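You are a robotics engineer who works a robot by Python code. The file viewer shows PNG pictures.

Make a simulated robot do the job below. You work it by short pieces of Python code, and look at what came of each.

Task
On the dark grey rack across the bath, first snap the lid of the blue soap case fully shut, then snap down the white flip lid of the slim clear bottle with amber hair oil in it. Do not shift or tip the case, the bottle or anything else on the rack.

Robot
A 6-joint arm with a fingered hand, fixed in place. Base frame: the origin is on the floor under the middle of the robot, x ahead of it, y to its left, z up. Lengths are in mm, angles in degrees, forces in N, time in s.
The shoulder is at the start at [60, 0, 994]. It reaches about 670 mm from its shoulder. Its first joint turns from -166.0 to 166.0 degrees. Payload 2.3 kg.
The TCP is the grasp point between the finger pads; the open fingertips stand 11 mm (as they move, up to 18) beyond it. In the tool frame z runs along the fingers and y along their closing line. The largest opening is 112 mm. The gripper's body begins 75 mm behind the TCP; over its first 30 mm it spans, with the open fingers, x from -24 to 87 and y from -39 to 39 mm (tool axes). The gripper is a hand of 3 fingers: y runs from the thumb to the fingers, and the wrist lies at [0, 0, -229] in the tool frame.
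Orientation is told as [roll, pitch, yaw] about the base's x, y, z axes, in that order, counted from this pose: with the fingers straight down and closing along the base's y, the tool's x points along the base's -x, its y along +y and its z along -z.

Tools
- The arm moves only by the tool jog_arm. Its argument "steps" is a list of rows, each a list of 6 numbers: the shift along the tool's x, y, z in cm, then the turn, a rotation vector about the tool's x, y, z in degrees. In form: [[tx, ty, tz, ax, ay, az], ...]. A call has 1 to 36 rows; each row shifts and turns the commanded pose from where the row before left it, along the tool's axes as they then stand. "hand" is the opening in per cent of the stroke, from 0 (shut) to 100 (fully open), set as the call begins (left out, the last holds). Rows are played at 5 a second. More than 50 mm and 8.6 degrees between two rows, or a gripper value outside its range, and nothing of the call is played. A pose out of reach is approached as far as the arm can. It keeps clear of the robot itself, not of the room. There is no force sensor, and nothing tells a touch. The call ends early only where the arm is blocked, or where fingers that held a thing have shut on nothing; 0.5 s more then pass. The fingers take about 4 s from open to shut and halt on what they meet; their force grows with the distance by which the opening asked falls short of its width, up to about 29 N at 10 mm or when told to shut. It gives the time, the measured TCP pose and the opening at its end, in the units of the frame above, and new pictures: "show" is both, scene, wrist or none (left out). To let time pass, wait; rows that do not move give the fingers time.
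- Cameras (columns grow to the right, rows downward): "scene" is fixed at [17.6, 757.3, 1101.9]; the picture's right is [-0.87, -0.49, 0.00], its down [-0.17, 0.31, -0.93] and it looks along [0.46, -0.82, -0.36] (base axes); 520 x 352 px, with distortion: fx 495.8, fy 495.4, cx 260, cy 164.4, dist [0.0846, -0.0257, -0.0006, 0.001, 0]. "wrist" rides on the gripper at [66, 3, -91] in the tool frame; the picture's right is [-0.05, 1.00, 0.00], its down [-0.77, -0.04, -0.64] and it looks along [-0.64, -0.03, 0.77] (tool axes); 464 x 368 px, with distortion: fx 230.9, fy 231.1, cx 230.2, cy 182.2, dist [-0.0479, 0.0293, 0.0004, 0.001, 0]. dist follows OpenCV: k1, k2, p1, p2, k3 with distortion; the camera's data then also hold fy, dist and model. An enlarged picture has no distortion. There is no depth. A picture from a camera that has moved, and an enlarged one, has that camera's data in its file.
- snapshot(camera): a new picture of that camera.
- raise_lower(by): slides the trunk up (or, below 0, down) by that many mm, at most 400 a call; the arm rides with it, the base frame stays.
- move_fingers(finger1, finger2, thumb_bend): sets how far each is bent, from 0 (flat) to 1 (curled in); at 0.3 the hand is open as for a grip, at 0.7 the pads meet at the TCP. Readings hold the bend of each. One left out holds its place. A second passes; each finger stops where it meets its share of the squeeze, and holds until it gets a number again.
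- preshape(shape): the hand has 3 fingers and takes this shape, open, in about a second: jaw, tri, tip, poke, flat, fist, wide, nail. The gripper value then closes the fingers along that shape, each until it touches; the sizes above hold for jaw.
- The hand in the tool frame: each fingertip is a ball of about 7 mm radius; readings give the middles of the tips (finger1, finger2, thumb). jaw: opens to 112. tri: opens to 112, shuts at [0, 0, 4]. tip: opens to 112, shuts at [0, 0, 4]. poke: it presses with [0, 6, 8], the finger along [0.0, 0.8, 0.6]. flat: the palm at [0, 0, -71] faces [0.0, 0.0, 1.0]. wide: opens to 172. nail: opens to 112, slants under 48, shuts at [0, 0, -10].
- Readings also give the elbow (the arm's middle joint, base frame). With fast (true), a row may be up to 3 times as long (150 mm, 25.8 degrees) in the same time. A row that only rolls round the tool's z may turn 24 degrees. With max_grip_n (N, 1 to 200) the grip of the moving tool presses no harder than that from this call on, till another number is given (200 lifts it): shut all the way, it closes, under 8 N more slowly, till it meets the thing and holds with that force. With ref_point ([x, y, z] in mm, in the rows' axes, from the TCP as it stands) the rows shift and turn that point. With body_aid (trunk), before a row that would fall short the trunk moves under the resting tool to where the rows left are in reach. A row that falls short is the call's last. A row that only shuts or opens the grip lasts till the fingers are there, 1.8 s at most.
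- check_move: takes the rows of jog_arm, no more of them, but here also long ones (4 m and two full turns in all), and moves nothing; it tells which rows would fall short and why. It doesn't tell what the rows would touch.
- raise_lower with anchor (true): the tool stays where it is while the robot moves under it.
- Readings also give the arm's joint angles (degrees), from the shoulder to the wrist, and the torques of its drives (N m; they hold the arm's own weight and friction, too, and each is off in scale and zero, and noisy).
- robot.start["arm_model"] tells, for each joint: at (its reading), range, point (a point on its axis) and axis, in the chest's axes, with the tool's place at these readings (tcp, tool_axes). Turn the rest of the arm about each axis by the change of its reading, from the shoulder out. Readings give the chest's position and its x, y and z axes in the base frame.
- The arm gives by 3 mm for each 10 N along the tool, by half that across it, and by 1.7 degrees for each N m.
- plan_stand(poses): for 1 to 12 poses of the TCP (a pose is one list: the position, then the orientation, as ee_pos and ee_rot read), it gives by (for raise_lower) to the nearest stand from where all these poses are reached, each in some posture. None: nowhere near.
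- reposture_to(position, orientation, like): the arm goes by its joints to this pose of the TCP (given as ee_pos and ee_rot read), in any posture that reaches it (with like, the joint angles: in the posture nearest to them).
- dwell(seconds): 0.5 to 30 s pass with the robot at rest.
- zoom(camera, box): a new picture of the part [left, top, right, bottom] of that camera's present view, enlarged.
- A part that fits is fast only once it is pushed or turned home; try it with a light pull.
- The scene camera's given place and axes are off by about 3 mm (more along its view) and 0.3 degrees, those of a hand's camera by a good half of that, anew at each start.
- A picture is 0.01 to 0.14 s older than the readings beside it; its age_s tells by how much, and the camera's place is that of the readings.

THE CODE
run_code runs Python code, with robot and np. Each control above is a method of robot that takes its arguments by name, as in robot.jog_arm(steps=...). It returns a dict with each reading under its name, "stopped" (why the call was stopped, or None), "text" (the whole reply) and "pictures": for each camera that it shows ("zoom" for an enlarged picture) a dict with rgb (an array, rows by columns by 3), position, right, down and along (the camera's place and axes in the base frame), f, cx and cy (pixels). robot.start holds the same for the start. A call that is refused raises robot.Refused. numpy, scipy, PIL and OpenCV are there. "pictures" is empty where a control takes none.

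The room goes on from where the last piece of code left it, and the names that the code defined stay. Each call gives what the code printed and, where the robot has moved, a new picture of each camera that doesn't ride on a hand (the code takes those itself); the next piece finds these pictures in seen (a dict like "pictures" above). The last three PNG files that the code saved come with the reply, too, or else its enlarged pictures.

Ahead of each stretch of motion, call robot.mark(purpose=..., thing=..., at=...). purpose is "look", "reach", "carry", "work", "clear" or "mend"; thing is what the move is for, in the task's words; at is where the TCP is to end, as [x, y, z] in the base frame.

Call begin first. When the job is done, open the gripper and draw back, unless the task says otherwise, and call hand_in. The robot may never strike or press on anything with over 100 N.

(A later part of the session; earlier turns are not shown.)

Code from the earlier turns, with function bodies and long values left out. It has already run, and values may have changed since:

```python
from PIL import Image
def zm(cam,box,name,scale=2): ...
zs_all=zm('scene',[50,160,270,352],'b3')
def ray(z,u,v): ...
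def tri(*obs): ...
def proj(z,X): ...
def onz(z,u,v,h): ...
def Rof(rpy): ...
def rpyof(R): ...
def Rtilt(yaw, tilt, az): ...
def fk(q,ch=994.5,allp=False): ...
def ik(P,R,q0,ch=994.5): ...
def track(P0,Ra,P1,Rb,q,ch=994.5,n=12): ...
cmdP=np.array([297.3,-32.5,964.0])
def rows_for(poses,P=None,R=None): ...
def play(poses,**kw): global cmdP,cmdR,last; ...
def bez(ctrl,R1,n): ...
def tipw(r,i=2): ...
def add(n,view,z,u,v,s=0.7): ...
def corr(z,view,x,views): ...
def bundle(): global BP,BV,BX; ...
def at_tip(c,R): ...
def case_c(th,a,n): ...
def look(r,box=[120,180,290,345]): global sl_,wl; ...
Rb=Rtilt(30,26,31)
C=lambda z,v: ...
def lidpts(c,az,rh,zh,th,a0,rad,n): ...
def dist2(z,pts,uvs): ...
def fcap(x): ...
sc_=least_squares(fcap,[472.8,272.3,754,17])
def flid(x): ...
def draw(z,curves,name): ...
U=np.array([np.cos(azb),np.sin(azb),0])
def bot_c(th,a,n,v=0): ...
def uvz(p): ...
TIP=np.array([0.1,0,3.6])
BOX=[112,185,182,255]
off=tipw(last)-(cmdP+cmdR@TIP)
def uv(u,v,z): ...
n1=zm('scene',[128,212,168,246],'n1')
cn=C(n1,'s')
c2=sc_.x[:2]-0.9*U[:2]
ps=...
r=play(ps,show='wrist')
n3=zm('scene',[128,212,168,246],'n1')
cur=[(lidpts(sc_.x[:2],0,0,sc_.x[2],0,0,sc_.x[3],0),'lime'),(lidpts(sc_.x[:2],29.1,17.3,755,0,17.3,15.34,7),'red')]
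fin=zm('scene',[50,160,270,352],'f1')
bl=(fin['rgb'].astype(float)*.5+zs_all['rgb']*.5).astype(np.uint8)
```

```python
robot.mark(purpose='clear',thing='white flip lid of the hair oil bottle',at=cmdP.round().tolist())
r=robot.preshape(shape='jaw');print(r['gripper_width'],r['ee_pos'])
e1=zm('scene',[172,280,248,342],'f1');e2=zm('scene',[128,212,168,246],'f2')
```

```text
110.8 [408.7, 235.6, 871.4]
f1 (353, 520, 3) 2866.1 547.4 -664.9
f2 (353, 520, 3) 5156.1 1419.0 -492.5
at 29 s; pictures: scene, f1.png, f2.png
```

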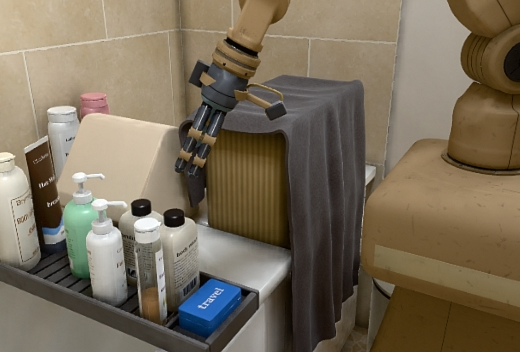

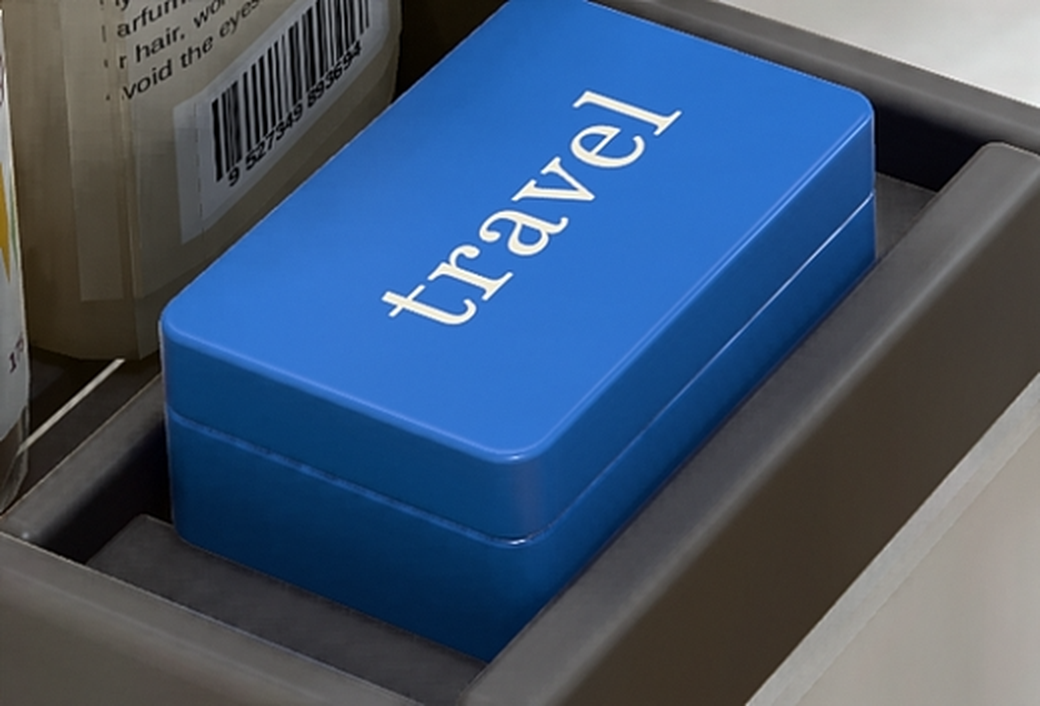

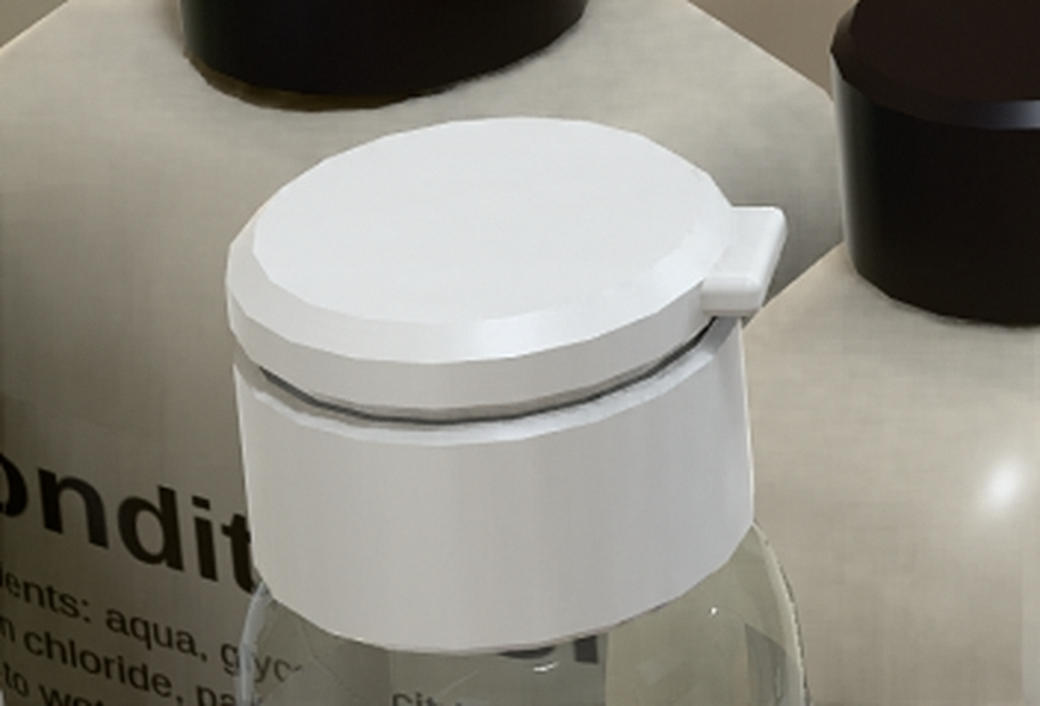

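Request:
hand_in()

```text
Handed in.
```

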